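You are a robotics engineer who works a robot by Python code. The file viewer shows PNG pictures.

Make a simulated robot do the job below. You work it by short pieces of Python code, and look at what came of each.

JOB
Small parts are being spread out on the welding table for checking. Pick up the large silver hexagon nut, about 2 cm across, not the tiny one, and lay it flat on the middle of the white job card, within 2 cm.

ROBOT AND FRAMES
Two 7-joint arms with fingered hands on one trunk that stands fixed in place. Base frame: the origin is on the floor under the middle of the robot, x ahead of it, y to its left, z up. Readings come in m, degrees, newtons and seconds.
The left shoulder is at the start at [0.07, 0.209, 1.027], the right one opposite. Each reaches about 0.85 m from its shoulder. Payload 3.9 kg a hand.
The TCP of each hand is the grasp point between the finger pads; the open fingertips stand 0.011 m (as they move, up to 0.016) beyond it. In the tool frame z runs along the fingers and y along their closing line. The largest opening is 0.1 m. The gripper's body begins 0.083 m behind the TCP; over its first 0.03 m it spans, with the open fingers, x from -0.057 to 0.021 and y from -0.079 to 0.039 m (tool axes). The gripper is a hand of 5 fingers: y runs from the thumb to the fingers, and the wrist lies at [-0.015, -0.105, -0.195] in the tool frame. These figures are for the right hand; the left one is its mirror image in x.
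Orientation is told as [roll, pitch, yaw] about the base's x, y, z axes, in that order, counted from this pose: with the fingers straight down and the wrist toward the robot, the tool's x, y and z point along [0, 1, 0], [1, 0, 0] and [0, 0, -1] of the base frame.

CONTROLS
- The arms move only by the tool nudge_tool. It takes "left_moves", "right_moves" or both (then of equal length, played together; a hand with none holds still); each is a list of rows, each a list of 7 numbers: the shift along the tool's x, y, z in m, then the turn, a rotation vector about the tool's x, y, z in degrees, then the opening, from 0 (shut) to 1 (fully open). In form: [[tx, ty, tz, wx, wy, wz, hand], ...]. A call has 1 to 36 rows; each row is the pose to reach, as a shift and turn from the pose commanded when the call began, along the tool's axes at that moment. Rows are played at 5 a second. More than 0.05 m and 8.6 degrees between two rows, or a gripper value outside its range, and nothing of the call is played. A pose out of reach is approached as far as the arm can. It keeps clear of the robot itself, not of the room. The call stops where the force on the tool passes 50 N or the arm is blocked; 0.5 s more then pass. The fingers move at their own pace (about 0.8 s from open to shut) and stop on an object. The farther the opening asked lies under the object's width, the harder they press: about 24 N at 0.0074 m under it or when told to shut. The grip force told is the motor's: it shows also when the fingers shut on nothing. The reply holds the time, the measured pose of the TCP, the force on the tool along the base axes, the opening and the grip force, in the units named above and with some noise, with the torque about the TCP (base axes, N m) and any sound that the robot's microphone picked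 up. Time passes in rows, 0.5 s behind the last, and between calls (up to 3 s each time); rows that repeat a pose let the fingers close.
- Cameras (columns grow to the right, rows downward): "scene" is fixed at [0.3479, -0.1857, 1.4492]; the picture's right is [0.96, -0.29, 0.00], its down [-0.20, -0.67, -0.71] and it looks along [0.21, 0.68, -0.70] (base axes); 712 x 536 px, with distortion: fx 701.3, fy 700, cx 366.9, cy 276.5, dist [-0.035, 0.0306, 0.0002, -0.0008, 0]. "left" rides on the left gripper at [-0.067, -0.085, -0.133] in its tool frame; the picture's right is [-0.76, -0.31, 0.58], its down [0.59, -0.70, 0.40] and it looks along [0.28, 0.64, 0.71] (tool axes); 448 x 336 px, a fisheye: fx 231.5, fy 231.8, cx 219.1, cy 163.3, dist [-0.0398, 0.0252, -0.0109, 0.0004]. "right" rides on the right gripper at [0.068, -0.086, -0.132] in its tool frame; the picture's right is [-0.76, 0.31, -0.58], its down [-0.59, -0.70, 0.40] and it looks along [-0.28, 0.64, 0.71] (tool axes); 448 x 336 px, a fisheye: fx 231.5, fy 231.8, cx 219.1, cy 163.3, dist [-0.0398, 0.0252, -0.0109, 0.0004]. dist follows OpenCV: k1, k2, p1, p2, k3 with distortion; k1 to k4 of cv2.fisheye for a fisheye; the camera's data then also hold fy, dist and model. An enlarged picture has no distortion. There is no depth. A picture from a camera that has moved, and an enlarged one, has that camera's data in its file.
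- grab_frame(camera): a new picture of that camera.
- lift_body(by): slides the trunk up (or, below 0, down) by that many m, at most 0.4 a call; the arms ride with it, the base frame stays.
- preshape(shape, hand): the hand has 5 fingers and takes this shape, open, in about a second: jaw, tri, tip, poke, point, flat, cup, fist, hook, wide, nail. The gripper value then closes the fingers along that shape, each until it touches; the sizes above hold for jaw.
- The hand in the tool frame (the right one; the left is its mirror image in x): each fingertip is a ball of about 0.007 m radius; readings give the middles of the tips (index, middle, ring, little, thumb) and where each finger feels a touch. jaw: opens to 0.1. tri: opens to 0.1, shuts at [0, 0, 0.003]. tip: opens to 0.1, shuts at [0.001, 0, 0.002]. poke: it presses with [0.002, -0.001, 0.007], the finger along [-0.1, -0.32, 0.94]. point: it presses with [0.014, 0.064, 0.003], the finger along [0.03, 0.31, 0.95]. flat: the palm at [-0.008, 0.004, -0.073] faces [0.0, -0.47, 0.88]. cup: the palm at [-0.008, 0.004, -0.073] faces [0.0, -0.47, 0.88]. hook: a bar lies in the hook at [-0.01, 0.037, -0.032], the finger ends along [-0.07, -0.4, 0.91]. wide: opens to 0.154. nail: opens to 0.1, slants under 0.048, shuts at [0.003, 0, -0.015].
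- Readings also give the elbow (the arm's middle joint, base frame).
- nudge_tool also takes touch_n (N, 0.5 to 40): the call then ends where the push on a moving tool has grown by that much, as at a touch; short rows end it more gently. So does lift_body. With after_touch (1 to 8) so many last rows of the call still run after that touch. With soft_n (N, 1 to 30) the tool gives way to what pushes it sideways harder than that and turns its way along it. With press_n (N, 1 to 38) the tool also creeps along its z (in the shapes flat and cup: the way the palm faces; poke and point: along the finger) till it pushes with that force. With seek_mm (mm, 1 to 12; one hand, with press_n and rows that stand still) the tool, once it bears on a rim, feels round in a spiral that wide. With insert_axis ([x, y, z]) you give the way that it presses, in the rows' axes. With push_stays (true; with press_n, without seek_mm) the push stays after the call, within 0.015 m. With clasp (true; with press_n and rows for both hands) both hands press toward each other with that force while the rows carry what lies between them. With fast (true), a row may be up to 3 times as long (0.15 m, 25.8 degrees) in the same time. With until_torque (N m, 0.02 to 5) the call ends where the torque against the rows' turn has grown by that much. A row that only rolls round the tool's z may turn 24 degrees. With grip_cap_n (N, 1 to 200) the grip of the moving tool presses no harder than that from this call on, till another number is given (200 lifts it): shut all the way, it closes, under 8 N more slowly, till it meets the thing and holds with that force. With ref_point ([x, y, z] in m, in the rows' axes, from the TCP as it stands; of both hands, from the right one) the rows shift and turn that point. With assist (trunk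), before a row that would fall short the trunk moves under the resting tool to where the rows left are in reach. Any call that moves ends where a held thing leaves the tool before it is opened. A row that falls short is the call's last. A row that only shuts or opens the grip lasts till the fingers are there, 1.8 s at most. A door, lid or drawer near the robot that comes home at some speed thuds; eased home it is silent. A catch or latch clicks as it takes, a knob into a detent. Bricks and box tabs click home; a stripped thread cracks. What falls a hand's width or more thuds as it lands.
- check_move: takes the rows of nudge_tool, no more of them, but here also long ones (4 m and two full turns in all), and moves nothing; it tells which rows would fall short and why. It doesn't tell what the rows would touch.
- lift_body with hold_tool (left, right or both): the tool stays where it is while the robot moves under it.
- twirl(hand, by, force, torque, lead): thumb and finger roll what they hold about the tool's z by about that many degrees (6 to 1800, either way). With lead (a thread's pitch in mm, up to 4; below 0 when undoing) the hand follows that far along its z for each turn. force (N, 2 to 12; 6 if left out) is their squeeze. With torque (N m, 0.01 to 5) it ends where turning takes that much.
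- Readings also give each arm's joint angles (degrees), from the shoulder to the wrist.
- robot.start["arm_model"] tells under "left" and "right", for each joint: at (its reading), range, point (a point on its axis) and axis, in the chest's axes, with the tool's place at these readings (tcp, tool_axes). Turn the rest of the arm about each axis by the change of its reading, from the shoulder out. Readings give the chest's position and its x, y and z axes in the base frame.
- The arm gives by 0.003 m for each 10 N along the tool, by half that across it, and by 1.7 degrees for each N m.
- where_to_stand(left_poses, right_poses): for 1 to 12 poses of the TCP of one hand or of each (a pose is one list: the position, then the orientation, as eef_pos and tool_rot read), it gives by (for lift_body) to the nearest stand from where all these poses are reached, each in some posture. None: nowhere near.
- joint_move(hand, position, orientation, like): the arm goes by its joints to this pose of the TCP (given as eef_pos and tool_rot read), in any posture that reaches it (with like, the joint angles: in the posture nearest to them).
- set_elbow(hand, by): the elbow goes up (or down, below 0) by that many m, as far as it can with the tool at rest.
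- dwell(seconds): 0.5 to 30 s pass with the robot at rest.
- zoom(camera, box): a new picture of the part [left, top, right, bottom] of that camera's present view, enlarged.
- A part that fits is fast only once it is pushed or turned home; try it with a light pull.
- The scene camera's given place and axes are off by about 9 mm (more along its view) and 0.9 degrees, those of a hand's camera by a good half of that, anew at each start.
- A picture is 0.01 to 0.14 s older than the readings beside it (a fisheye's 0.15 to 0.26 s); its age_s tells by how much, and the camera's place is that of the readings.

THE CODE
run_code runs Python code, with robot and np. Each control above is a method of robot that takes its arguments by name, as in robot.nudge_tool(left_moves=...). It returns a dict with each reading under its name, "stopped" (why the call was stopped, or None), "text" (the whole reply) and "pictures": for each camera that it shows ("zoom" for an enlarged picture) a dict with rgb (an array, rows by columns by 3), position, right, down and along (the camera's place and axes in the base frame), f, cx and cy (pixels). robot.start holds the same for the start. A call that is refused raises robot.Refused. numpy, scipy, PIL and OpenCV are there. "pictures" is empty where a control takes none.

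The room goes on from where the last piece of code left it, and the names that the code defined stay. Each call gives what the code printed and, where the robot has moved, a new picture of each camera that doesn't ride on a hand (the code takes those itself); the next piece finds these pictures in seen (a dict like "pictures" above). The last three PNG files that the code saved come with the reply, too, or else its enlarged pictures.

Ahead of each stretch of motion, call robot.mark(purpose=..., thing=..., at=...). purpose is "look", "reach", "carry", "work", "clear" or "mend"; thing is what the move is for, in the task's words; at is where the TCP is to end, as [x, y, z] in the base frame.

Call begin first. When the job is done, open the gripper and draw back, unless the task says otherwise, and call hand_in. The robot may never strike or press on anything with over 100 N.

Request:
begin()

```text
The code runs in /workdir/runs/start0.
clock: 0.0
left_eef_pos: [0.3817, 0.4812, 0.9306]
left_tool_rot: [0.0, 0.1, 28.1]
left_force: [0.6, -0.1, 0.4]
left_wrist_torque: [0.0, 0.0, -0.01]
left_opening: 0.0999
left_grasp_force: 0.0
left_shape: jaw
left_fingertips: [[-0.0064, 0.0549, -0.0001], [0.0109, 0.0574, 0.0045], [0.028, 0.0581, -0.0004], [0.0426, 0.0537, -0.021], [0.0007, -0.0582, 0.0034]]
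left_joint angles: [152.2, -17.7, -63.3, 127.5, -113.0, 52.1, 87.1]
left_elbow: [0.2144, 0.1444, 1.2718]
right_eef_pos: [0.4997, -0.0003, 0.9708]
right_tool_rot: [0.0, 0.0, 28.2]
right_force: [-0.2, -0.1, -0.7]
right_wrist_torque: [0.01, 0.04, -0.01]
right_opening: 0.1
right_grasp_force: 0.1
right_shape: jaw
right_fingertips: [[0.0061, 0.0543, -0.0002], [-0.0108, 0.0573, 0.0048], [-0.0278, 0.0562, 0.0004], [-0.0428, 0.0532, -0.0204], [0.0002, -0.0574, 0.0023]]
right_joint angles: [165.9, 11.3, 31.8, 112.6, -25.6, -30.6, 29.0]
right_elbow: [0.1615, -0.2516, 1.2991]
trunk travel left (down, up): [-0.669, 0.171]
chest position: [-0.0, 0.0001, 1.0258]
chest axes: [[1.0, 0.0, 0.0], [0.0, 1.0, 0.0], [0.0, 0.0, 1.0]]
at 0 s; pictures: scene
```

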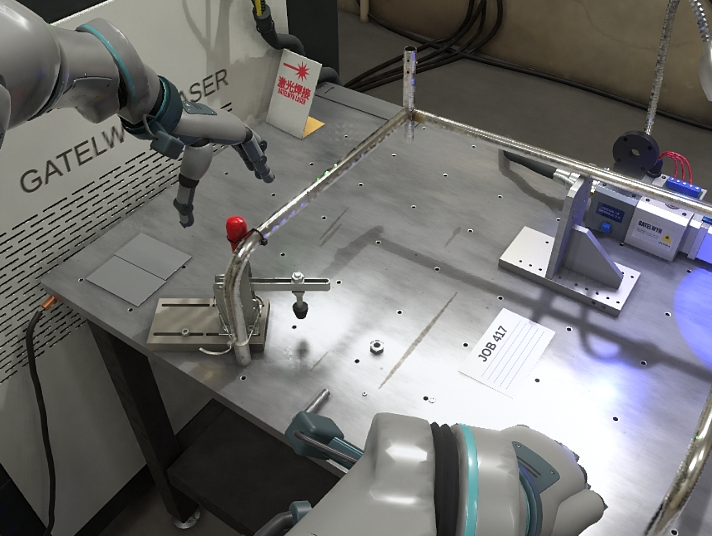

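```python
from PIL import Image
import cv2, json
print({k:(v if k not in('pictures','text','arm_model') else '...') for k,v in robot.start.items()})
p=robot.start['pictures']['scene']
print({k:v for k,v in p.items() if k!='rgb'})
z1=robot.zoom(camera='scene',box=[290,290,470,425]); 
z2=robot.zoom(camera='scene',box=[420,285,600,420]);
for n,z in (('z1',z1),('z2',z2)):
    q=z['pictures']['zoom']; print({k:v for k,v in q.items() if k!='rgb'}, q['rgb'].shape)
    Image.fromarray(q['rgb']).save(n+'.png')
r=robot.grab_frame(camera='right'); l=robot.grab_frame(camera='left')
print({k:v for k,v in r['pictures']['right'].items() if k!='rgb'})
im=np.hstack([l['pictures']['left']['rgb'],r['pictures']['right']['rgb']])
Image.fromarray(im).resize((im.shape[1]*2,im.shape[0]*2),Image.LANCZOS).save('hands.png')
```

```text
{'stopped': None, 'text': '...', 'clock': 0.0, 'left_eef_pos': [0.3817, 0.4812, 0.9306], 'left_tool_rot': [0.0, 0.1, 28.1], 'left_force': [0.6, -0.1, 0.4], 'left_wrist_torque': [0.0, 0.0, -0.01], 'left_opening': 0.0999, 'left_grasp_force': 0.0, 'left_shape': 'jaw', 'left_fingertips': [[-0.0064, 0.0549, -0.0001], [0.0109, 0.0574, 0.0045], [0.028, 0.0581, -0.0004], [0.0426, 0.0537, -0.021], [0.0007, -0.0582, 0.0034]], 'left_joint angles': [152.2, -17.7, -63.3, 127.5, -113.0, 52.1, 87.1], 'left_elbow': [0.2144, 0.1444, 1.2718], 'right_eef_pos': [0.4997, -0.0003, 0.9708], 'right_tool_rot': [0.0, 0.0, 28.2], 'right_force': [-0.2, -0.1, -0.7], 'right_wrist_torque': [0.01, 0.04, -0.01], 'right_opening': 0.1, 'right_grasp_force': 0.1, 'right_shape': 'jaw', 'right_fingertips': [[0.0061, 0.0543, -0.0002], [-0.0108, 0.0573, 0.0048], [-0.0278, 0.0562, 0.0004], [-0.0428, 0.0532, -0.0204], [0.0002, -0.0574, 0.0023]], 'right_joint angles': [165.9, 11.3, 31.8, 112.6, -25.6, -30.6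, 29.0], 'right_elbow': [0.1615, -0.2516, 1.2991], 'trunk travel left (down, up)': [-0.669, 0.171], 'chest position': [-0.0, 0.0001, 1.0258], 'chest axes': [[1.0, 0.0, 0.0], [0.0, 1.0, 0.0], [0.0, 0.0, 1.0]], 'pictures': '...', 'arm_model': '...'}
{'position': array([ 0.3479, -0.1857,  1.4492]), 'right': array([ 0.9564, -0.2919,  0.    ]), 'down': array([-0.2045, -0.6699, -0.7137]), 'along': array([ 0.2083,  0.6826, -0.7004]), 'f': 701.3, 'cx': 366.9, 'cy': 276.5, 'fy': 700.0, 'dist': array([-0.035 ,  0.0306,  0.0002, -0.0008,  0.    ]), 'model': 'radial', 'age_s': 0.084}
{'position': array([ 0.3479, -0.1857,  1.4492]), 'right': array([ 0.9564, -0.2919,  0.    ]), 'down': array([-0.2045, -0.6699, -0.7137]), 'along': array([ 0.2083,  0.6826, -0.7004]), 'f': 2768.9, 'cx': 303.8, 'cy': -51.7, 'age_s': 0.084} (539, 712, 3)
{'position': array([ 0.3479, -0.1857,  1.4492]), 'right': array([ 0.9564, -0.2919,  0.    ]), 'down': array([-0.2045, -0.6699, -0.7137]), 'along': array([ 0.2083,  0.6826, -0.7004]), 'f': 2754.8, 'cx': -208.9, 'cy': -31.2, 'age_s': 0.084} (539, 712, 3)
{'position': array([0.3914, 0.0193, 1.1033]), 'right': array([ 0.6282, -0.5226,  0.5764]), 'down': array([-0.3423, -0.8509, -0.3985]), 'along': array([ 0.6987,  0.053 , -0.7135]), 'f': 231.5, 'cx': 219.1, 'cy': 163.3, 'fy': 231.8, 'dist': array([-0.0398,  0.0252, -0.0109,  0.0004]), 'model': 'fisheye', 'age_s': 0.184}
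at 0 s; pictures: z1.png, z2.png, hands.png
```

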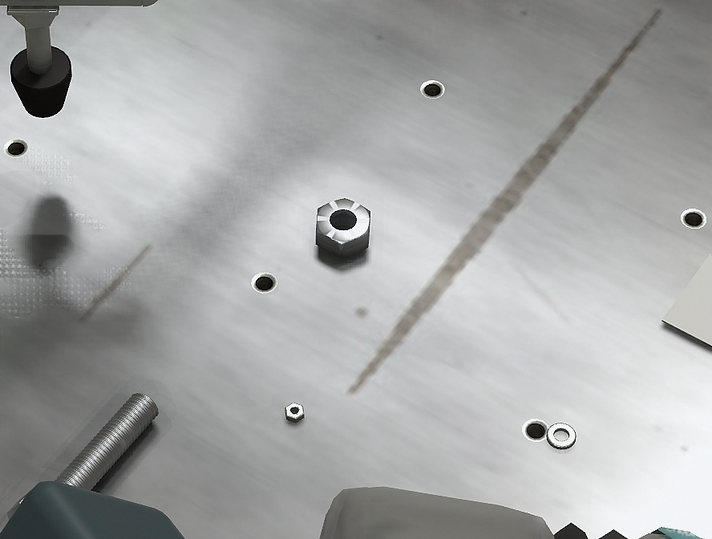

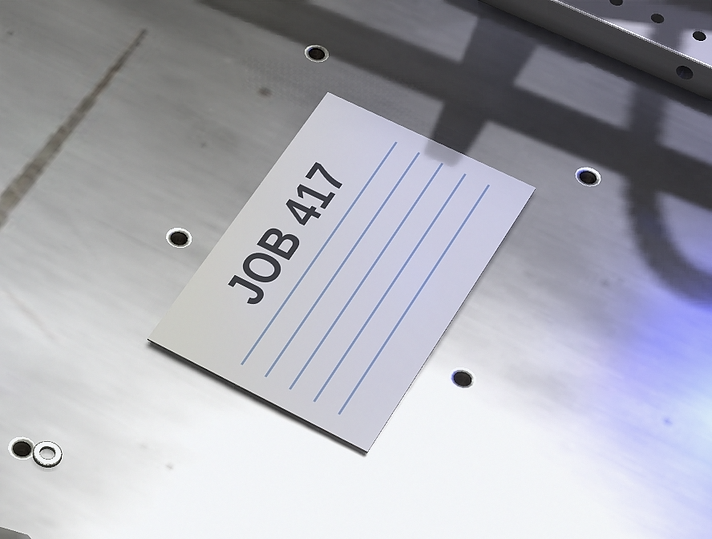

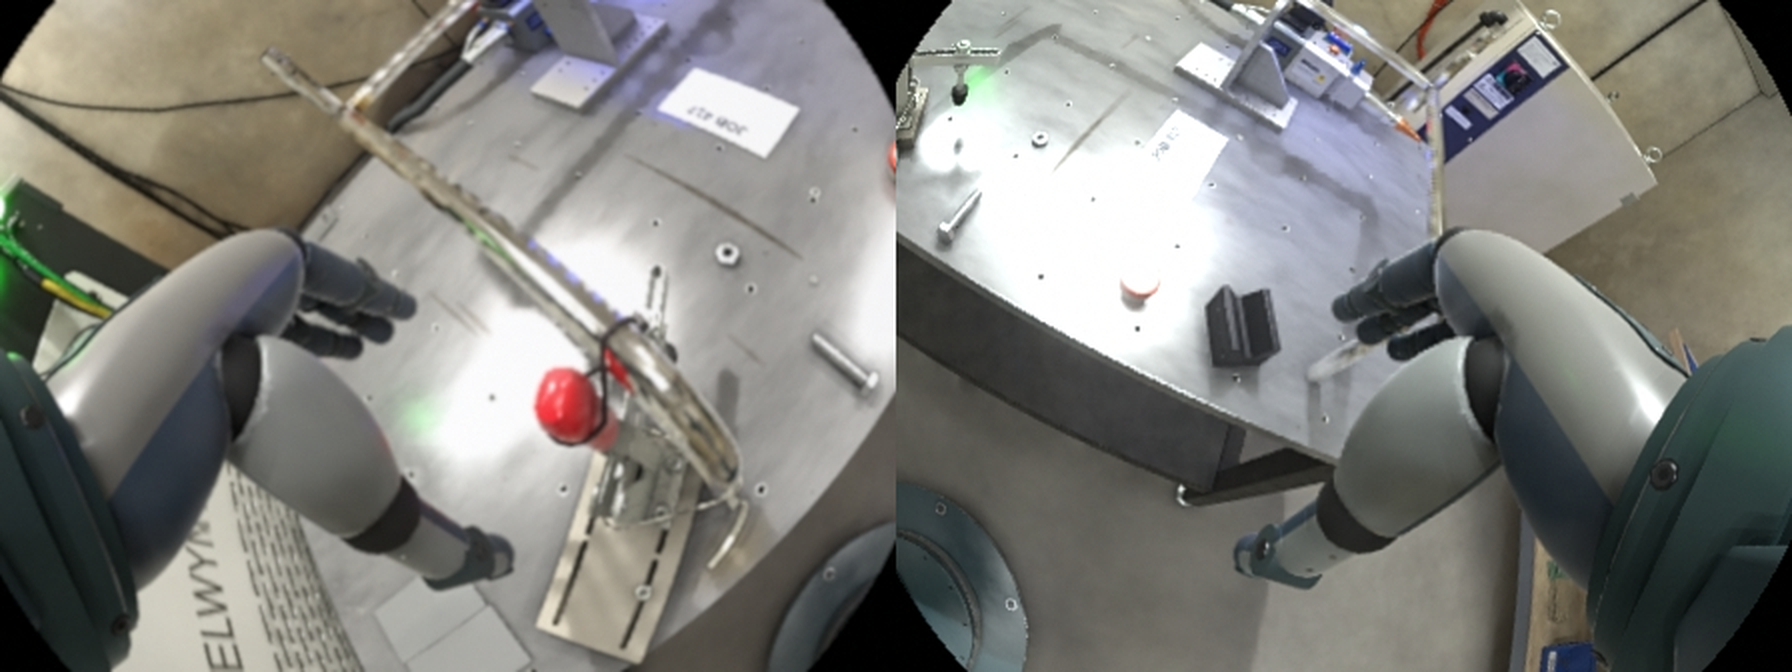

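```python
def ray(p,u,v):
    if 'dist' in p and p.get('model')=='fisheye':
        K=np.array([[p['f'],0,p['cx']],[0,p['fy'],p['cy']],[0,0,1.]])
        xy=cv2.fisheye.undistortPoints(np.array([[[u,v]]],float),K,np.array(p['dist'],float))[0,0]
    elif 'dist' in p:
        K=np.array([[p['f'],0,p['cx']],[0,p['fy'],p['cy']],[0,0,1.]])
        xy=cv2.undistortPoints(np.array([[[u,v]]],float),K,np.array(p['dist'],float))[0,0]
    else:
        xy=[(u-p['cx'])/p['f'],(v-p['cy'])/p.get('fy',p['f'])]
    d=xy[0]*np.array(p['right'])+xy[1]*np.array(p['down'])+np.array(p['along'])
    return np.array(p['position'],float),d/np.linalg.norm(d)
def proj(p,X):
    X=np.atleast_2d(X)-np.array(p['position'])
    c=np.stack([X@np.array(p['right']),X@np.array(p['down']),X@np.array(p['along'])],1)
    K=np.array([[p['f'],0,p['cx']],[0,p.get('fy',p['f']),p['cy']],[0,0,1.]])
    if p.get('model')=='fisheye':
        return cv2.fisheye.projectPoints(c[None],np.zeros(3),np.zeros(3),K,np.array(p['dist'],float))[0][0]
    return cv2.projectPoints(c,np.zeros(3),np.zeros(3),K,np.array(p.get('dist',np.zeros(5)),float))[0][:,0]
def tri(rs):
    A=np.zeros((3,3));b=np.zeros(3)
    for o,d in rs:
        M=np.eye(3)-np.outer(d,d);A+=M;b+=M@o
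    X=np.linalg.solve(A,b)
    return X,[round(float(np.linalg.norm(np.cross(X-o,d))),4) for o,d in rs]
def onz(r,z):
    o,d=r; return o+d*(z-o[2])/d[2]
L0=l['pictures']['left'];R0=r['pictures']['right'];S0=p;Z1=z1['pictures']['zoom'];Z2=z2['pictures']['zoom']
zl=robot.zoom(camera='left',box=[315,25,445,160])['pictures']['zoom']
zr=robot.zoom(camera='right',box=[45,40,175,130])['pictures']['zoom']
Image.fromarray(zl['rgb']).save('zl.png');Image.fromarray(zr['rgb']).save('zr.png')
print(zl['rgb'].shape,zr['rgb'].shape)
print({k:v for k,v in zl.items() if k!='rgb'});print({k:v for k,v in zr.items() if k!='rgb'})
print(tri([ray(Z1,343,219),ray(L0,727/2,252/2),ray(R0,(1040-896)/2,137/2)]))
Image.fromarray(S0['rgb']).resize((1424,1072),Image.LANCZOS).save('s.png')
```

```text
(448, 448, 3) (448, 448, 3)
{'position': array([0.3396, 0.3821, 1.0649]), 'right': array([ 0.0855, -0.8126, -0.5766]), 'down': array([-0.8975,  0.1883, -0.3987]), 'along': array([ 0.4326,  0.5516, -0.7132]), 'f': 210.4, 'cx': -3.3, 'cy': 450.9, 'age_s': 0.216}
{'position': array([0.3914, 0.0193, 1.1033]), 'right': array([ 0.6282, -0.5226,  0.5764]), 'down': array([-0.3423, -0.8509, -0.3985]), 'along': array([ 0.6987,  0.053 , -0.7135]), 'f': 481.8, 'cx': 541.7, 'cy': 450.9, 'age_s': 0.184}
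(array([0.52773616, 0.35732607, 0.7575208 ]), [0.0059, 0.0039, 0.0083])
at 0 s; pictures: zl.png, zr.png, s.png
```

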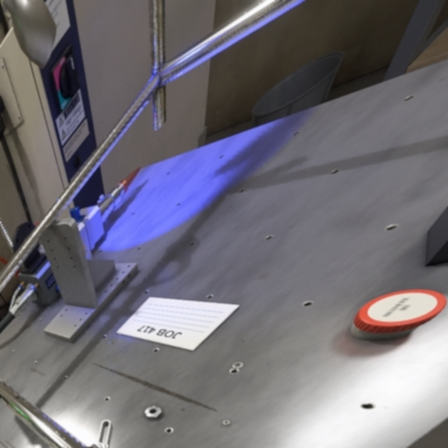

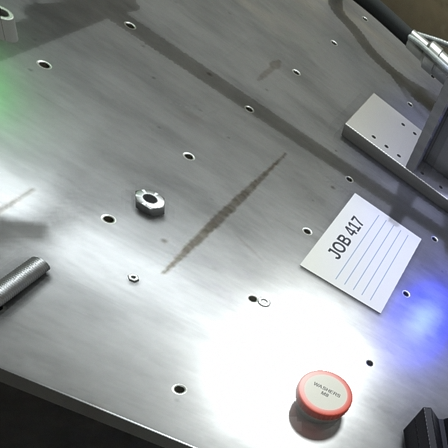

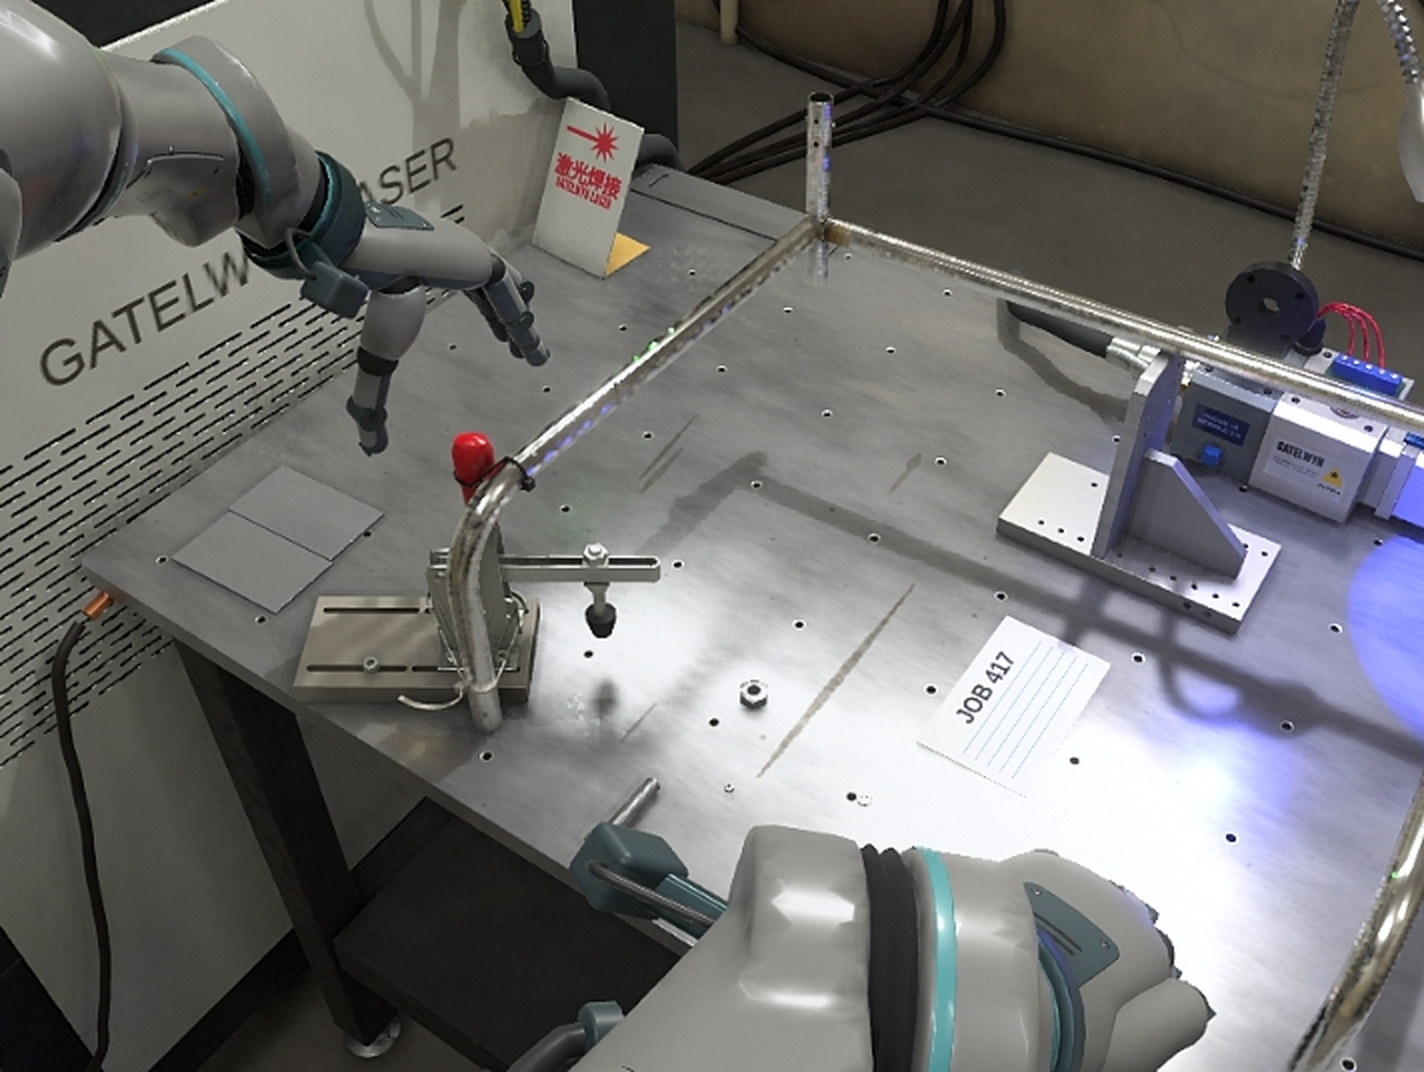

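```python
za=robot.zoom(camera='scene',box=[347,318,407,378])['pictures']['zoom']
zb=robot.zoom(camera='left',box=[345,105,415,160])['pictures']['zoom']
zc=robot.zoom(camera='right',box=[50,50,110,110])['pictures']['zoom']
for n,q in (('za',za),('zb',zb),('zc',zc)):
    print(q['rgb'].shape,q['f']); im=Image.fromarray(q['rgb']); 
    if n!='za': im=im.resize((896,896),Image.BICUBIC)
    im.save(n+'.png')
```

```text
(539, 712, 3) 6280.4
(448, 448, 3) 745.1
(448, 448, 3) 865.4
at 0 s; pictures: za.png, zb.png, zc.png
```

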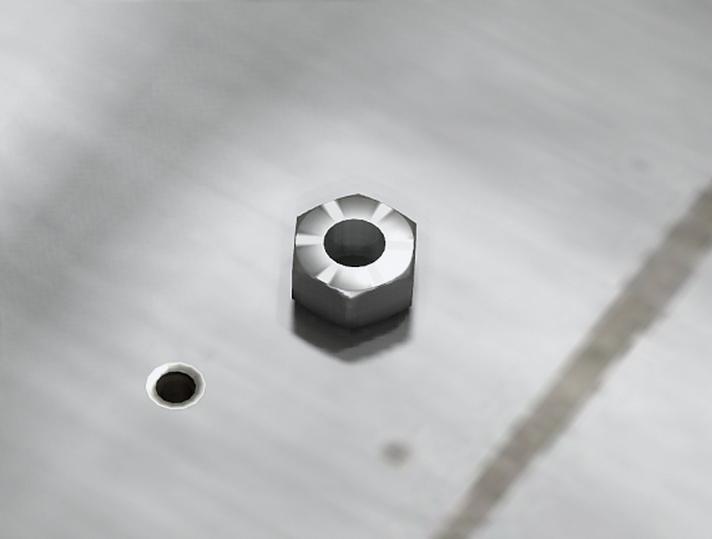

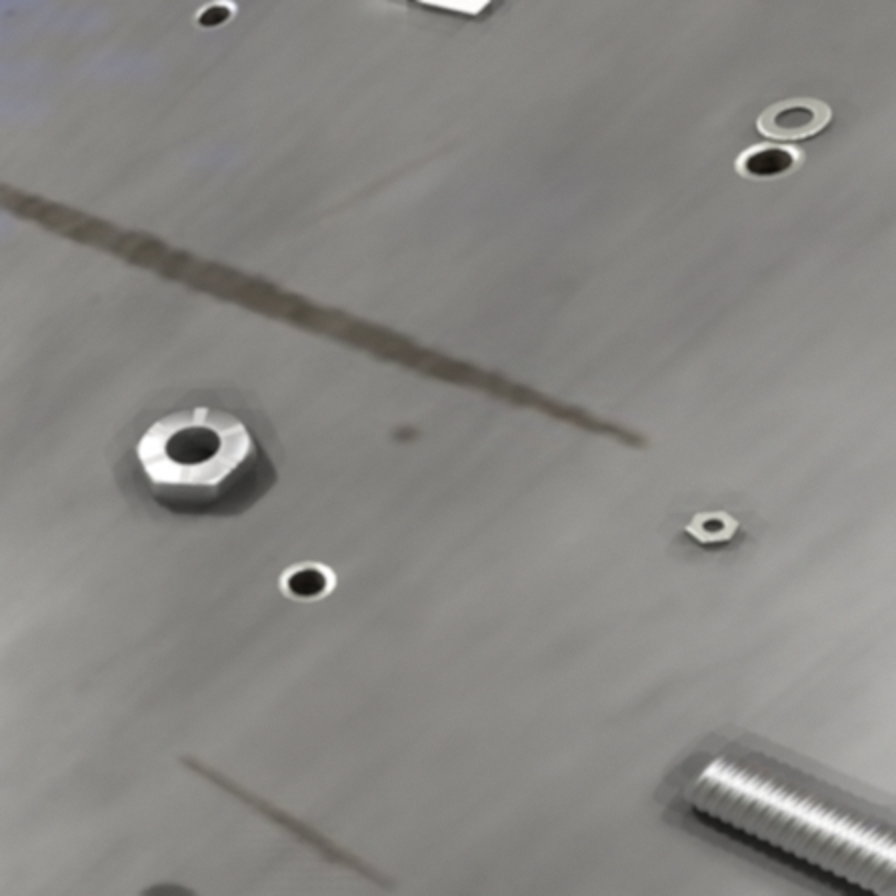

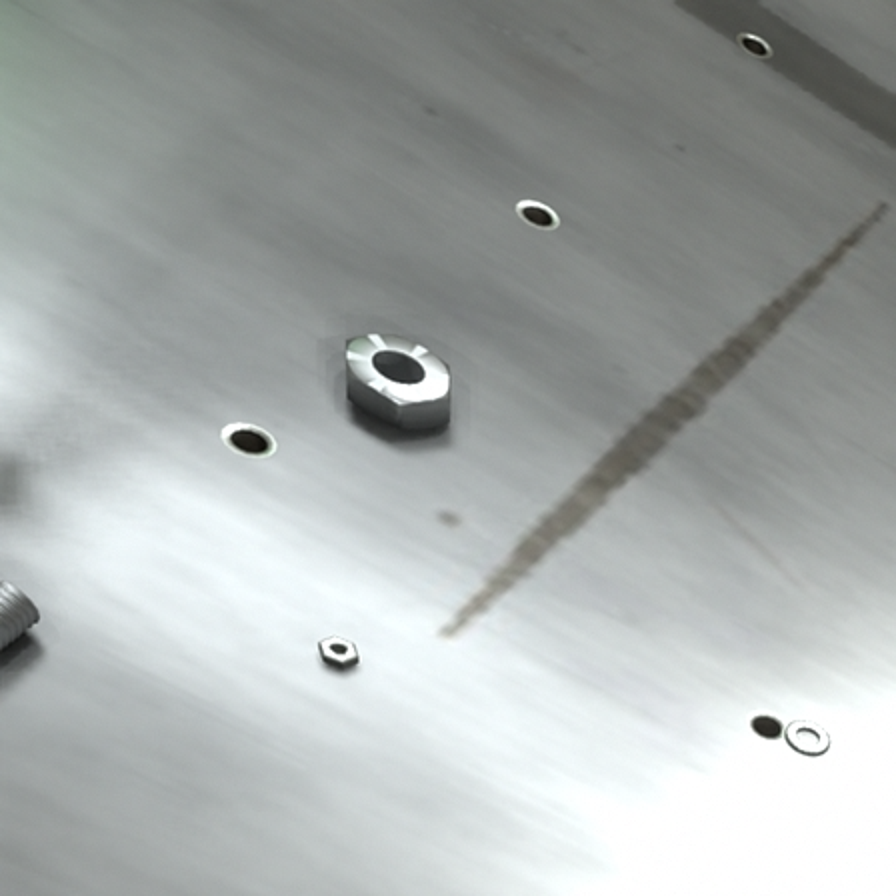

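```python
from scipy.optimize import least_squares
from scipy.spatial.transform import Rotation as Rot
def h(u,v): return ((u+.5)/2-.5,(v+.5)/2-.5)
obs=[] # (camid,pic,name,u,v)
def add(cid,pic,d):
    for k,(u,v) in d.items(): obs.append((cid,pic,k,u,v))
add('S',Z1,dict(nut=(343,219),A=(264,283),B=(432,89),tiny=(294,410),C=(535,430),wash=(561,435),D=(693,218)))
add('S',Z2,dict(D=(179,237),F=(316,53),G=(588,177),H=(462,379),c1=(328,93),c2=(536,187),c3=(366,453),c4=(148,340)))
add('S',S0,dict(I=h(874,538),J=h(940,461),K=h(756,484),M=h(678,564),N=h(1230,838)))
add('R',zr,dict(D=(307,231),F=(349,179),G=(434,239),H=(406,294),c1=(356,193),c2=(421,237),c3=(380,313),c4=(300,265),J=(296,72),K=(130,25),M=(43,64),N=(369,363)))
add('R',zc,dict(nut=h(399,366),A=h(249,440),B=h(538,214),tiny=h(339,649),C=h(767,727),wash=h(808,737),I=h(755,45)))
add('L',zb,dict(nut=h(193,445),A=h(307,581),tiny=h(713,525),C=h(769,161),wash=h(794,118),D=h(215,14)))
add('L',zl,dict(B=(107,398),c1=(117,332),c2=(149,297),c3=(239,305),c4=(193,350),H=(209,297),N=(308,303)))
def corr(pic,c):
    q=dict(pic); Rm=Rot.from_rotvec(c[3:]).as_matrix()
    q['position']=np.array(pic['position'])+c[:3]
    for k in('right','down','along'): q[k]=Rm@np.array(pic[k])
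    return q
names=sorted({o[2] for o in obs})
def unpack(x):
    C={'S':x[0:6],'L':x[6:12],'R':x[12:18]}; zt=x[18]; hn=x[19]
    P={}
    for i,n in enumerate(names):
        dz={'nut':hn,'tiny':0.0025,'wash':0.001}.get(n,0.001 if n[0]=='c' else 0)
        P[n]=np.array([x[20+2*i],x[21+2*i],zt+dz])
    return C,zt,hn,P
def res(x):
    C,zt,hn,P=unpack(x); out=[]
    for cid,pic,n,u,v in obs:
        out+=list((proj(corr(pic,C[cid]),P[n])[0]-[u,v])/ (0.8 if pic is not S0 else 0.5))
    out+=list(C['S'][:3]/0.006)+list(C['S'][3:]/np.radians(0.55))
    for k in 'LR': out+=list(C[k][:3]/0.003)+list(C[k][3:]/np.radians(0.35))
    return np.array(out)
x0=np.r_[np.zeros(18),0.75,0.01,np.zeros(2*len(names))]
for i,n in enumerate(names):
    o=[o for o in obs if o[2]==n][0]; x0[20+2*i:22+2*i]=onz(ray(o[1],o[3],o[4]),0.75)[:2]
s=least_squares(res,x0,loss='soft_l1',x_scale=0.01)
C,zt,hn,P=unpack(s.x)
np.set_printoptions(precision=4,suppress=True)
print(zt,hn);
for k in C: print(k,C[k][:3],np.degrees(C[k][3:]))
for n in P: print(n,P[n])
rr=res(s.x)[:2*len(obs)].reshape(-1,2); print(np.abs(rr).max(), np.sqrt((rr**2).mean()))
cov=np.linalg.inv(s.jac.T@s.jac); sd=np.sqrt(np.diag(cov)); i=names.index('nut'); print(sd[18:20],sd[20+2*i:22+2*i])
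card=np.mean([P['c%d'%i] for i in (1,2,3,4)],0); print('card',card,[np.linalg.norm(P['c%d'%i]-P['c%d'%(i%4+1)]) for i in (1,2,3,4)])
ZA=corr(za,C['S'])
cs=[onz(ray(ZA,*uv),zt+hn-0.001) for uv in [(358,194),(417,222),(414,272),(351,297),(294,266),(297,217)]]
c=np.mean(cs,0);print(c)
for q in cs: print(np.linalg.norm(q-c),np.degrees(np.arctan2(*(q-c)[[1,0]])))
```

```text
0.7413480358574942 0.008340261266230218
S [-0.0012 -0.001  -0.006 ] [-0.4636 -0.226   0.1024]
L [-0.0014  0.0004 -0.0015] [ 0.0521  0.7786 -0.0965]
R [ 0.0018 -0.0001  0.0041] [-0.1839 -0.1386 -0.0392]
A [0.4991 0.3456 0.7413]
B [0.5779 0.4098 0.7413]
C [0.5628 0.2673 0.7413]
D [0.6416 0.3313 0.7413]
F [0.7201 0.395  0.7413]
G [0.7839 0.3162 0.7413]
H [0.705  0.2523 0.7413]
I [0.6566 0.474  0.7413]
J [0.7351 0.5384 0.7413]
K [0.5929 0.553  0.7413]
M [0.5139 0.4888 0.7413]
N [0.7557 0.1562 0.7413]
c1 [0.7157 0.3755 0.7423]
c2 [0.7645 0.3166 0.7423]
c3 [0.6634 0.2346 0.7423]
c4 [0.6156 0.294  0.7423]
nut [0.5291 0.357  0.7497]
tiny [0.4937 0.2937 0.7438]
wash [0.5695 0.2626 0.7423]
150.59799842902564 17.498679196538202
[0.005  0.0005] [0.0037 0.0032]
card [0.6898 0.3052 0.7423] [np.float64(0.07651979348754612), np.float64(0.13009269387583133), np.float64(0.0763067394138571), np.float64(0.1290638435934318)]
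[0.5294 0.3573 0.7487]
0.009384757725867813 70.06107069105214
0.009840961836299917 8.395830328398198
0.009707279369218176 -47.93128254387951
0.009631026033017446 -110.96328719440957
0.009614624416414102 -172.3059104820007
0.00969809844058634 131.8166826491069
at 0 s; pictures: none, as the robot has not moved
```

```python
for o,e in zip(obs,rr):
    if np.abs(e).max()>1.5: print(o[0],o[2],e)
obs=[o for o,e in zip(obs,rr) if np.abs(e).max()<10]
s=least_squares(res,s.x,loss='soft_l1',x_scale=0.01)
C,zt,hn,P=unpack(s.x)
print(zt,hn);
for k in C: print(k,C[k][:3],np.degrees(C[k][3:]))
print(P['nut']); card=np.mean([P['c%d'%i] for i in (1,2,3,4)],0); print(card)
rr=res(s.x)[:2*len(obs)].reshape(-1,2); print(np.abs(rr).max(), np.sqrt((rr**2).mean()))
S=corr(S0,C['S']);Lc=corr(L0,C['L']);Rc=corr(R0,C['R'])
def T(**k):
    rs=[]
    if 's' in k: rs.append(ray(S,*h(*k['s'])))
    if 'l' in k: rs.append(ray(Lc,*h(*k['l'])))
    if 'r' in k: rs.append(ray(Rc,*h(k['r'][0]-896,k['r'][1])))
    return tri(rs)
print('corner',T(s=(822,230),l=(352,110)))
print('post top',T(s=(820,97),l=(268,52)))
print('red',T(s=(473,445),l=(565,395)))
print('clamp bolt top',T(s=(596,550),r=(964,46)))
print('clamp pad',T(s=(601,625),r=(960,95)))
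print('clamp end',T(s=(660,565),r=(999,52),l=(657,268)))
print('foot',onz(ray(S,*h(487,728)),zt))
print('bolt',onz(ray(S,*h(652,785)),zt+.006),onz(ray(Rc,*h(945-896,232)),zt+.01))
print('red lid',onz(ray(Rc,*h(1140-896,283)),zt+.02))
print('vblock',onz(ray(Rc,*h(1243-896,330)),zt+.02))
print('right foot',onz(ray(Rc,*h(1314-896,375)),zt))
print('bracket corners',[onz(ray(S,*h(*uv)),zt) for uv in [(998,530),(1235,632)]])
print('bracket top',T(s=(1160,360),r=(1270,35)))
print('right corner',tri([ray(corr(zl,C['L']),157,80),ray(Rc,*h(1433-896,88))]))
def Rtool(rpy):
    B=np.array([[0,1,0],[1,0,0],[0,0,-1.]]).T
    return Rot.from_euler('xyz',rpy,degrees=True).as_matrix()@B
st=robot.start
Rl=Rtool(st['left_tool_rot']); tips=np.array(st['left_eef_pos'])+np.array(st['left_fingertips'])@Rl.T
im=np.array(Image.fromarray(S0['rgb']).resize((1424,1072),Image.LANCZOS))
for uv in proj(S,tips): cv2.circle(im,tuple(int(round(2*a+.5)) for a in uv),10,(0,255,0),1)
for uv in proj(S0,tips): cv2.circle(im,tuple(int(round(2*a+.5)) for a in uv),10,(255,0,0),1)
Image.fromarray(im[250:500,300:600]).resize((900,750),Image.BICUBIC).save('t.png')
print(json.dumps(st['arm_model'],default=lambda a:np.array(a).tolist()))
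```

```text
S N [-2.5133 30.3796]
R c2 [0.0094 2.1841]
R N [150.598   -0.4622]
L H [ 1.7783 -0.8005]
L N [-16.326  -89.1457]
0.7401612970208148 0.008319829768837578
S [-0.0015 -0.0004 -0.0048] [-0.5832 -0.2245  0.149 ]
L [-0.0012  0.0004 -0.0014] [ 0.1446  0.9344 -0.1255]
R [ 0.0017 -0.0003  0.0031] [-0.1654 -0.1058 -0.0152]
[0.5288 0.3574 0.7485]
[0.6897 0.3055 0.7412]
2.0017576665440373 0.4424273544900513
corner (array([0.6527, 0.6052, 0.919 ]), [0.001, 0.001])
post top (array([0.6506, 0.6157, 1.0114]), [0.0007, 0.0007])
red (array([0.3829, 0.4335, 0.9274]), [0.0002, 0.0002])
clamp bolt top (array([0.447 , 0.4305, 0.8286]), [0.0001, 0.0001])
clamp pad (array([0.4432, 0.4082, 0.7841]), [0.0008, 0.0008])
clamp end (array([0.4817, 0.408 , 0.8285]), [0.0011, 0.0003, 0.001])
foot [0.36   0.3824 0.7402]
bolt [0.4481 0.3061 0.7462] [0.4083 0.2729 0.7502]
red lid [0.5606 0.1576 0.7602]
vblock [0.6313 0.0816 0.7602]
right foot [0.6921 0.0123 0.7402]
bracket corners [array([0.7455, 0.4568, 0.7402]), array([0.8589, 0.3195, 0.7402])]
bracket top (array([0.8993, 0.5018, 0.8085]), [0.0202, 0.0202])
right corner (array([0.9841, 0.2571, 0.9135]), [0.001, 0.001])
{"left": {"at": [152.18, -17.74, -63.32, 127.54, -113.04, 52.07, 87.13], "range": [[-66.0, 170.0], [-23.0, 147.0], [-147.0, 147.0], [2.0, 144.0], [-164.0, 164.0], [-164.0, 164.0], [-172.0, 172.0]], "point": [[0.07, 0.1395, 0.0], [0.07, 0.2087, 0.0], [0.1084, 0.1824, 0.0728], [0.2136, 0.1462, 0.2436], [0.2492, 0.2472, 0.2114], [0.2823, 0.4443, 0.0995], [0.3115, 0.4599, 0.0555]], "axis": [[0.0, -1.0, 0.0], [-0.8844, 0.0, 0.4667], [-0.4445, 0.3048, -0.8423], [-0.7264, 0.4276, 0.5381], [-0.1447, -0.8605, 0.4885], [-0.854, -0.5061, -0.1207], [-0.5305, -0.2837, 0.7988]], "slides": [false, false, false, false, false, false, false],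 "tcp": [0.3821, 0.4806, -0.0955], "tool_axes": [[-0.4718, 0.8817, -0.0001], [0.8817, 0.4718, -0.0003], [-0.0002, -0.0003, -1.0]]}, "right": {"at": [165.86, 11.3, 31.82, 112.64, -25.6, -30.61, 28.99], "range": [[-66.0, 170.0], [-23.0, 147.0], [-147.0, 147.0], [2.0, 144.0], [-164.0, 164.0], [-164.0, 164.0], [-172.0, 172.0]], "point": [[0.07, -0.1395, 0.0], [0.07, -0.2088, 0.0], [0.0907, -0.2257, 0.0822], [0.1642, -0.2499, 0.2708], [0.255, -0.1898, 0.2455], [0.4134, -0.0631, 0.139], [0.4426, -0.0475, 0.0951]], "axis": [[0.0, -1.0, 0.0], [0.9697, 0.0, -0.2443], [0.2395, -0.196, 0.9509], [-0.4707, 0.8332, 0.2903], [0.6916, 0.5527, -0.465], [0.9185, -0.3674, -0.1463], [0.531, 0.2841, -0.7983]], "slides": [false, false, false, false, false, false, false], "tcp": [0.4992, -0.0003, -0.0559], "tool_axes": [[-0.4721, 0.8816, -0.0003], [0.8816, 0.4721, 0.0005], [0.0006, 0.0, -1.0]]}}
at 0 s; pictures: t.png
```

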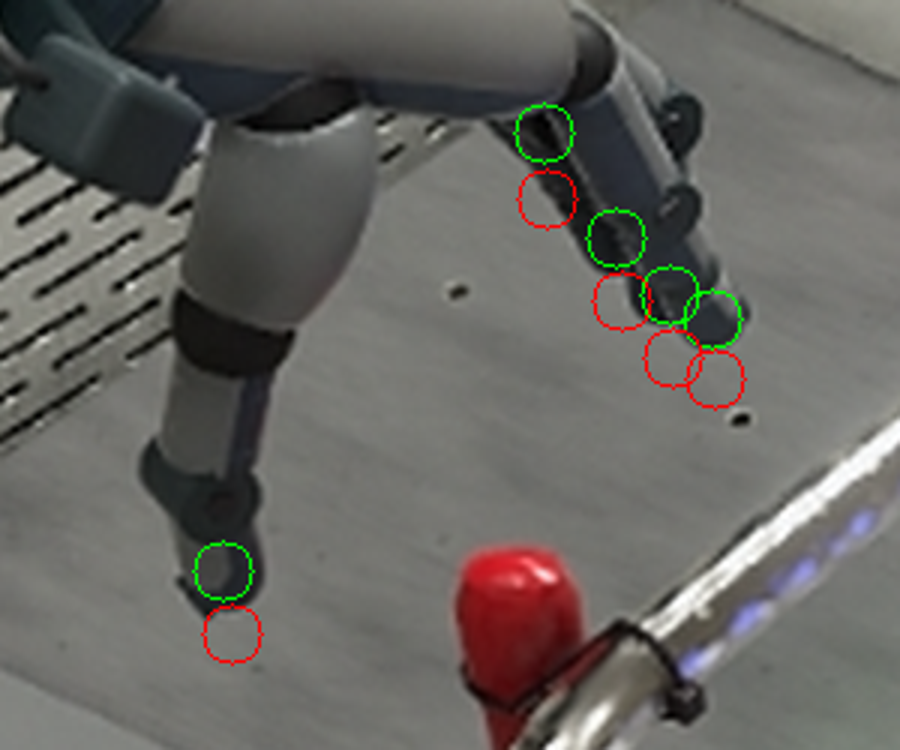

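```python
ya=robot.zoom(camera='scene',box=[205,205,345,330])['pictures']['zoom']
yb=robot.zoom(camera='left',box=[290,120,360,190])['pictures']['zoom']
yc=robot.zoom(camera='right',box=[10,10,65,60])['pictures']['zoom']
for n,q in (('ya',ya),('yb',yb),('yc',yc)):
    print(q['rgb'].shape,q['f']); im=Image.fromarray(q['rgb']); 
    if n!='ya': im=im.resize((896,896),Image.BICUBIC)
    im.save(n+'.png')
for hand in('left','right'):
  for yaw in (40,100):
    print(hand,yaw,robot.where_to_stand(**{hand+'_poses':[[0.529,0.357,0.745,0,0,yaw],[0.69,0.305,0.745,0,0,yaw]]})['text'])
```

```text
(539, 712, 3) 3012.5
(448, 448, 3) 1114.9
(448, 448, 3) 288.5
left 40 by: 0.0
left 100 by: None
right 40 by: None
right 100 by: None
at 0 s; pictures: scene, ya.png, yb.png, yc.png
```

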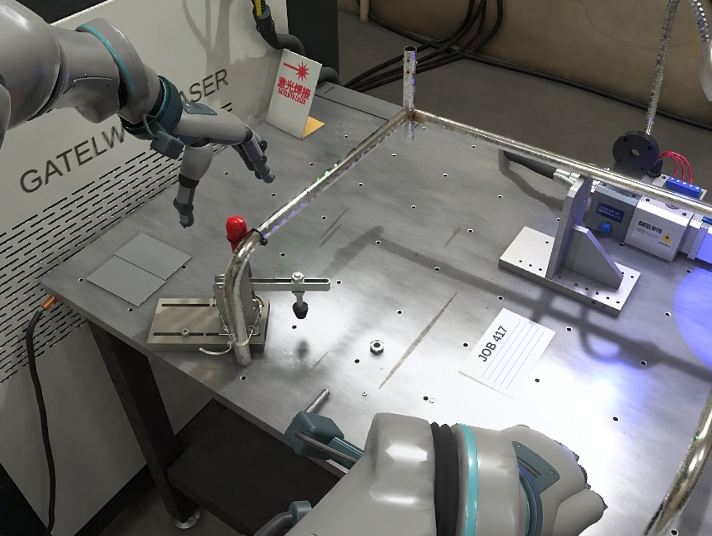

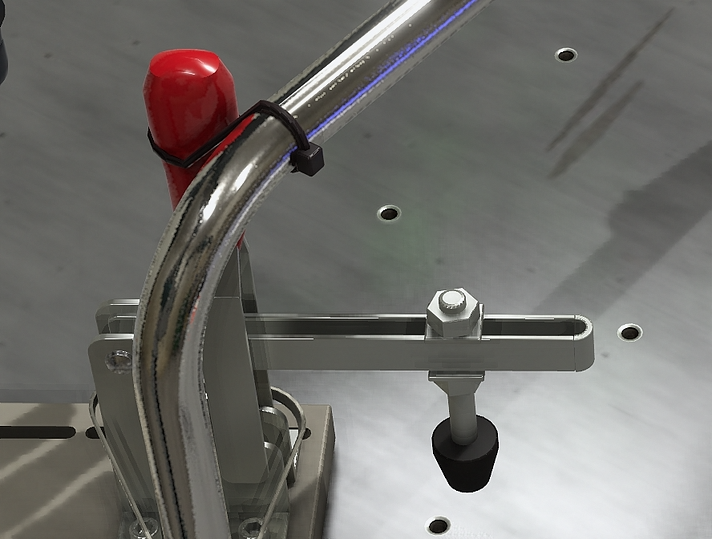

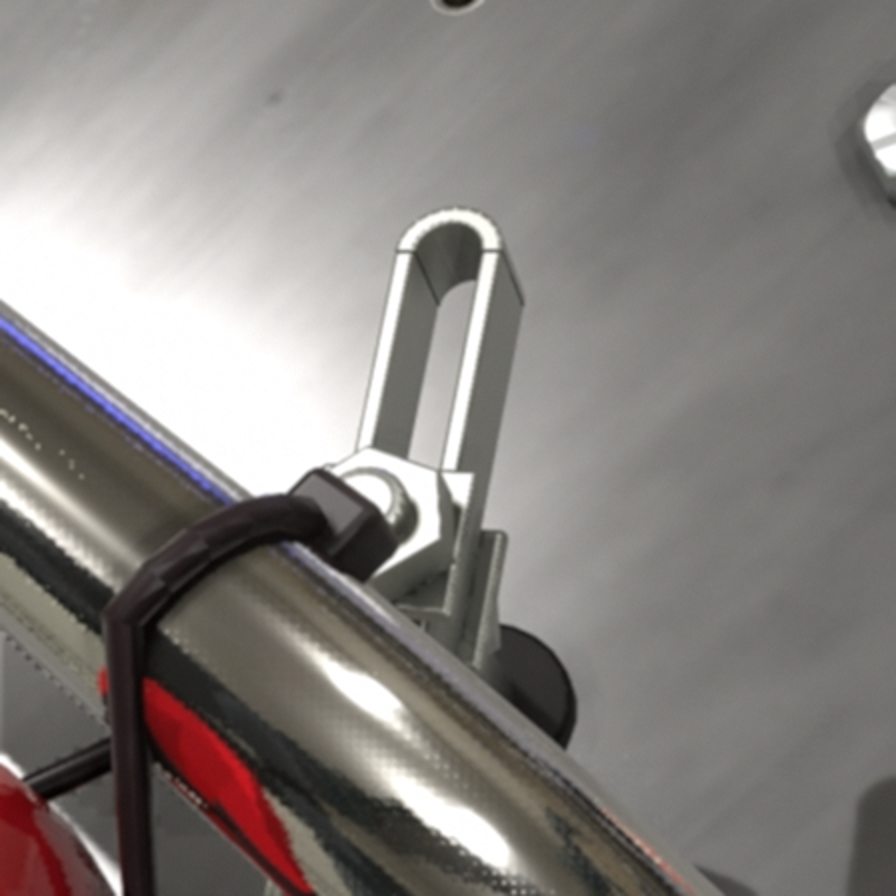

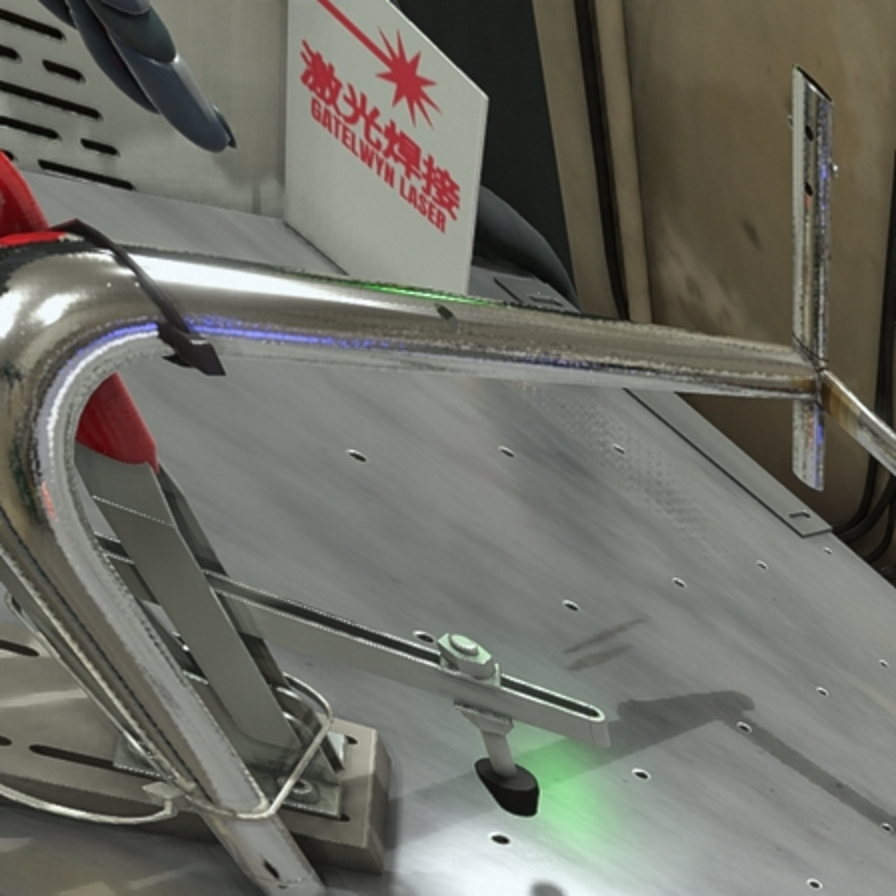

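```python
YA=corr(ya,C['S']);YB=corr(yb,C['L']);YC=corr(yc,C['R'])
end=tri([ray(YA,592,325),ray(YB,*h(455,208)),ray(YC,*h(606,716))]);print(end)
bolt=tri([ray(YA,452,298),ray(YB,*h(370,495)),ray(YC,*h(462,641))]);print(bolt)
tie=tri([ray(YA,310,155),ray(YB,*h(345,520)),ray(YC,*h(200,358))]);print(tie)
nut=P['nut'].copy()
for yaw in (30,40,50):
  for tilt in (0,8):
    Rm=Rtool([0,0,yaw])@Rot.from_rotvec([0,np.radians(tilt),0]).as_matrix()
    o=np.array([nut[0],nut[1],zt])
    print(yaw,tilt,(end[0]-o)@Rm,(bolt[0]-o)@Rm,(tie[0]-o)@Rm, Rot.from_matrix(Rm@Rtool([0,0,0]).T).as_euler('xyz',degrees=True))
```

```text
(array([0.4826, 0.4068, 0.8312]), [0.0004, 0.0003, 0.0005])
(array([0.4446, 0.4172, 0.843 ]), [0.0002, 0.0002, 0.0002])
(array([0.4093, 0.4084, 0.9123]), [0.0015, 0.0006, 0.0014])
30 0 [ 0.0659 -0.0153 -0.091 ] [ 0.0939 -0.043  -0.1028] [ 0.1039 -0.0779 -0.1721] [ 0.  0. 30.]
30 8 [ 0.0779 -0.0153 -0.081 ] [ 0.1073 -0.043  -0.0887] [ 0.1269 -0.0779 -0.156 ] [ 8.  0. 30.]
40 0 [ 0.0675 -0.0036 -0.091 ] [ 0.0999 -0.0261 -0.1028] [ 0.1159 -0.0587 -0.1721] [ 0.  0. 40.]
40 8 [ 0.0795 -0.0036 -0.0807] [ 0.1133 -0.0261 -0.0879] [ 0.1387 -0.0587 -0.1543] [ 8.  0. 40.]
50 0 [ 0.0671  0.0082 -0.091 ] [ 0.1029 -0.0083 -0.1028] [ 0.1243 -0.0377 -0.1721] [ 0.  0. 50.]
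50 8 [ 0.0791  0.0082 -0.0808] [ 0.1163 -0.0083 -0.0875] [ 0.1471 -0.0377 -0.1531] [ 8.  0. 50.]
at 0 s; pictures: none, as the robot has not moved
```

```python
from scipy.interpolate import CubicSpline, PchipInterpolator
from scipy.spatial.transform import Slerp
def show(r):
    for k in('stopped','clock','left_eef_pos','left_tool_rot','left_force','left_opening','left_grasp_force','left_fingertips','left_joint angles','left_elbow','chest position'):
        print(k,r.get(k))
    for ln in r['text'].split('\n'):
        if not ln.startswith(('right_','left_eef','left_tool','left_force','left_open','left_grasp_f','left_fingertips','left_joint','left_elbow','chest','clock','trunk','left_shape')): print('  |',ln)
def rows_from(cur,poses,hands):
    p0=np.array(cur['left_eef_pos']);R0_=Rtool(cur['left_tool_rot']);out=[]
    for (pp,RR),g in zip(poses,hands):
        out.append([float(a) for a in np.r_[R0_.T@(pp-p0),Rot.from_matrix(R0_.T@RR).as_rotvec(degrees=True),g]])
    return out
def path(cur,wps,rpy,n,g0,g1,rot_span=(0,1),g_span=(0,1)):
    W=np.vstack([cur['left_eef_pos']]+list(wps)); d=np.r_[0,np.cumsum(np.linalg.norm(np.diff(W,axis=0),axis=1))]
    f=PchipInterpolator(d/d[-1],W)
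    sl=Slerp([0,1],Rot.from_matrix([Rtool(cur['left_tool_rot']),Rtool(rpy)]))
    t=np.arange(1,n+1)/n; sp=0.35*t+0.65*(0.5-0.5*np.cos(np.pi*t))
    sm=lambda a,s_:(lambda u:u*u*(3-2*u))(np.clip((a-s_[0])/(s_[1]-s_[0]),0,1))
    poses=[(f(a),sl(sm(a,rot_span)).as_matrix()) for a in sp]
    return poses,[g0+(g1-g0)*sm(a,g_span) for a in sp]
RPY=[6,0,40]
hover=np.array([nut[0]+0.003,nut[1]-0.004,0.80])
robot.mark(purpose='reach',thing='large silver hexagon nut',at=[float(a) for a in hover])
cur=robot.preshape(shape='nail',hand='left'); show(cur)
poses,gs=path(cur,[[0.388,0.478,0.972],[0.43,0.44,0.992],[0.505,0.372,0.985],[0.538,0.345,0.925],hover],RPY,16,1,0.28,(0.05,0.7),(0.1,0.7))
rows=rows_from(cur,poses,gs)
for (pp,_),g in zip(poses,gs): print(pp,round(g,2))
print(robot.check_move(left_moves=rows)['text'])
```

```text
stopped None
clock 0.9
left_eef_pos [0.3816, 0.4812, 0.9307]
left_tool_rot [0.0, 0.1, 28.2]
left_force [0.0, 0.2, 0.1]
left_opening 0.0999
left_grasp_force 0.0
left_fingertips [[-0.0008, 0.0554, -0.0001], [0.0089, -0.0104, -0.0307], [0.0247, -0.0168, -0.0351], [0.0345, -0.0133, -0.0433], [0.0007, -0.0582, 0.0034]]
left_joint angles [152.2, -17.8, -63.3, 127.6, -113.0, 52.1, 87.1]
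left_elbow [0.2144, 0.1444, 1.2718]
chest position [-0.0, 0.0001, 1.0258]
  | left_wrist_torque: [-0.01, -0.05, 0.0]
[0.3822 0.4809 0.9445] 1.0
[0.3848 0.4797 0.9617] 1.0
[0.3902 0.4765 0.9753] 1.0
[0.4067 0.4617 0.9864] 0.96
[0.4301 0.4399 0.992 ] 0.88
[0.4543 0.4178 0.9913] 0.76
[0.4806 0.3936 0.9891] 0.61
[0.5038 0.3731 0.9853] 0.47
[0.524  0.3563 0.9664] 0.35
[0.5373 0.3455 0.9327] 0.29
[0.538  0.3451 0.9039] 0.28
[0.5376 0.3456 0.8766] 0.28
[0.5366 0.3469 0.8516] 0.28
[0.535  0.349  0.8299] 0.28
[0.5333 0.3513 0.8125] 0.28
[0.5318 0.3534 0.8   ] 0.28
left hand would fall short: row 5, 6, 7, 8, 9, 10, 11, 12, 13, 14, 15, 16 (row 5: the arm would meet the robot's body; short by 0.008 m and 0.0 degrees; another posture of the arm reaches the last pose; with assist the robot looks for a place from which the rows are in reach)
left fingertips at the last pose, as now bent (base frame): [[0.575, 0.387, 0.801], [0.521, 0.351, 0.832], [0.507, 0.358, 0.838], [0.502, 0.367, 0.847], [0.488, 0.316, 0.798]]
at 1 s; pictures: scene
```

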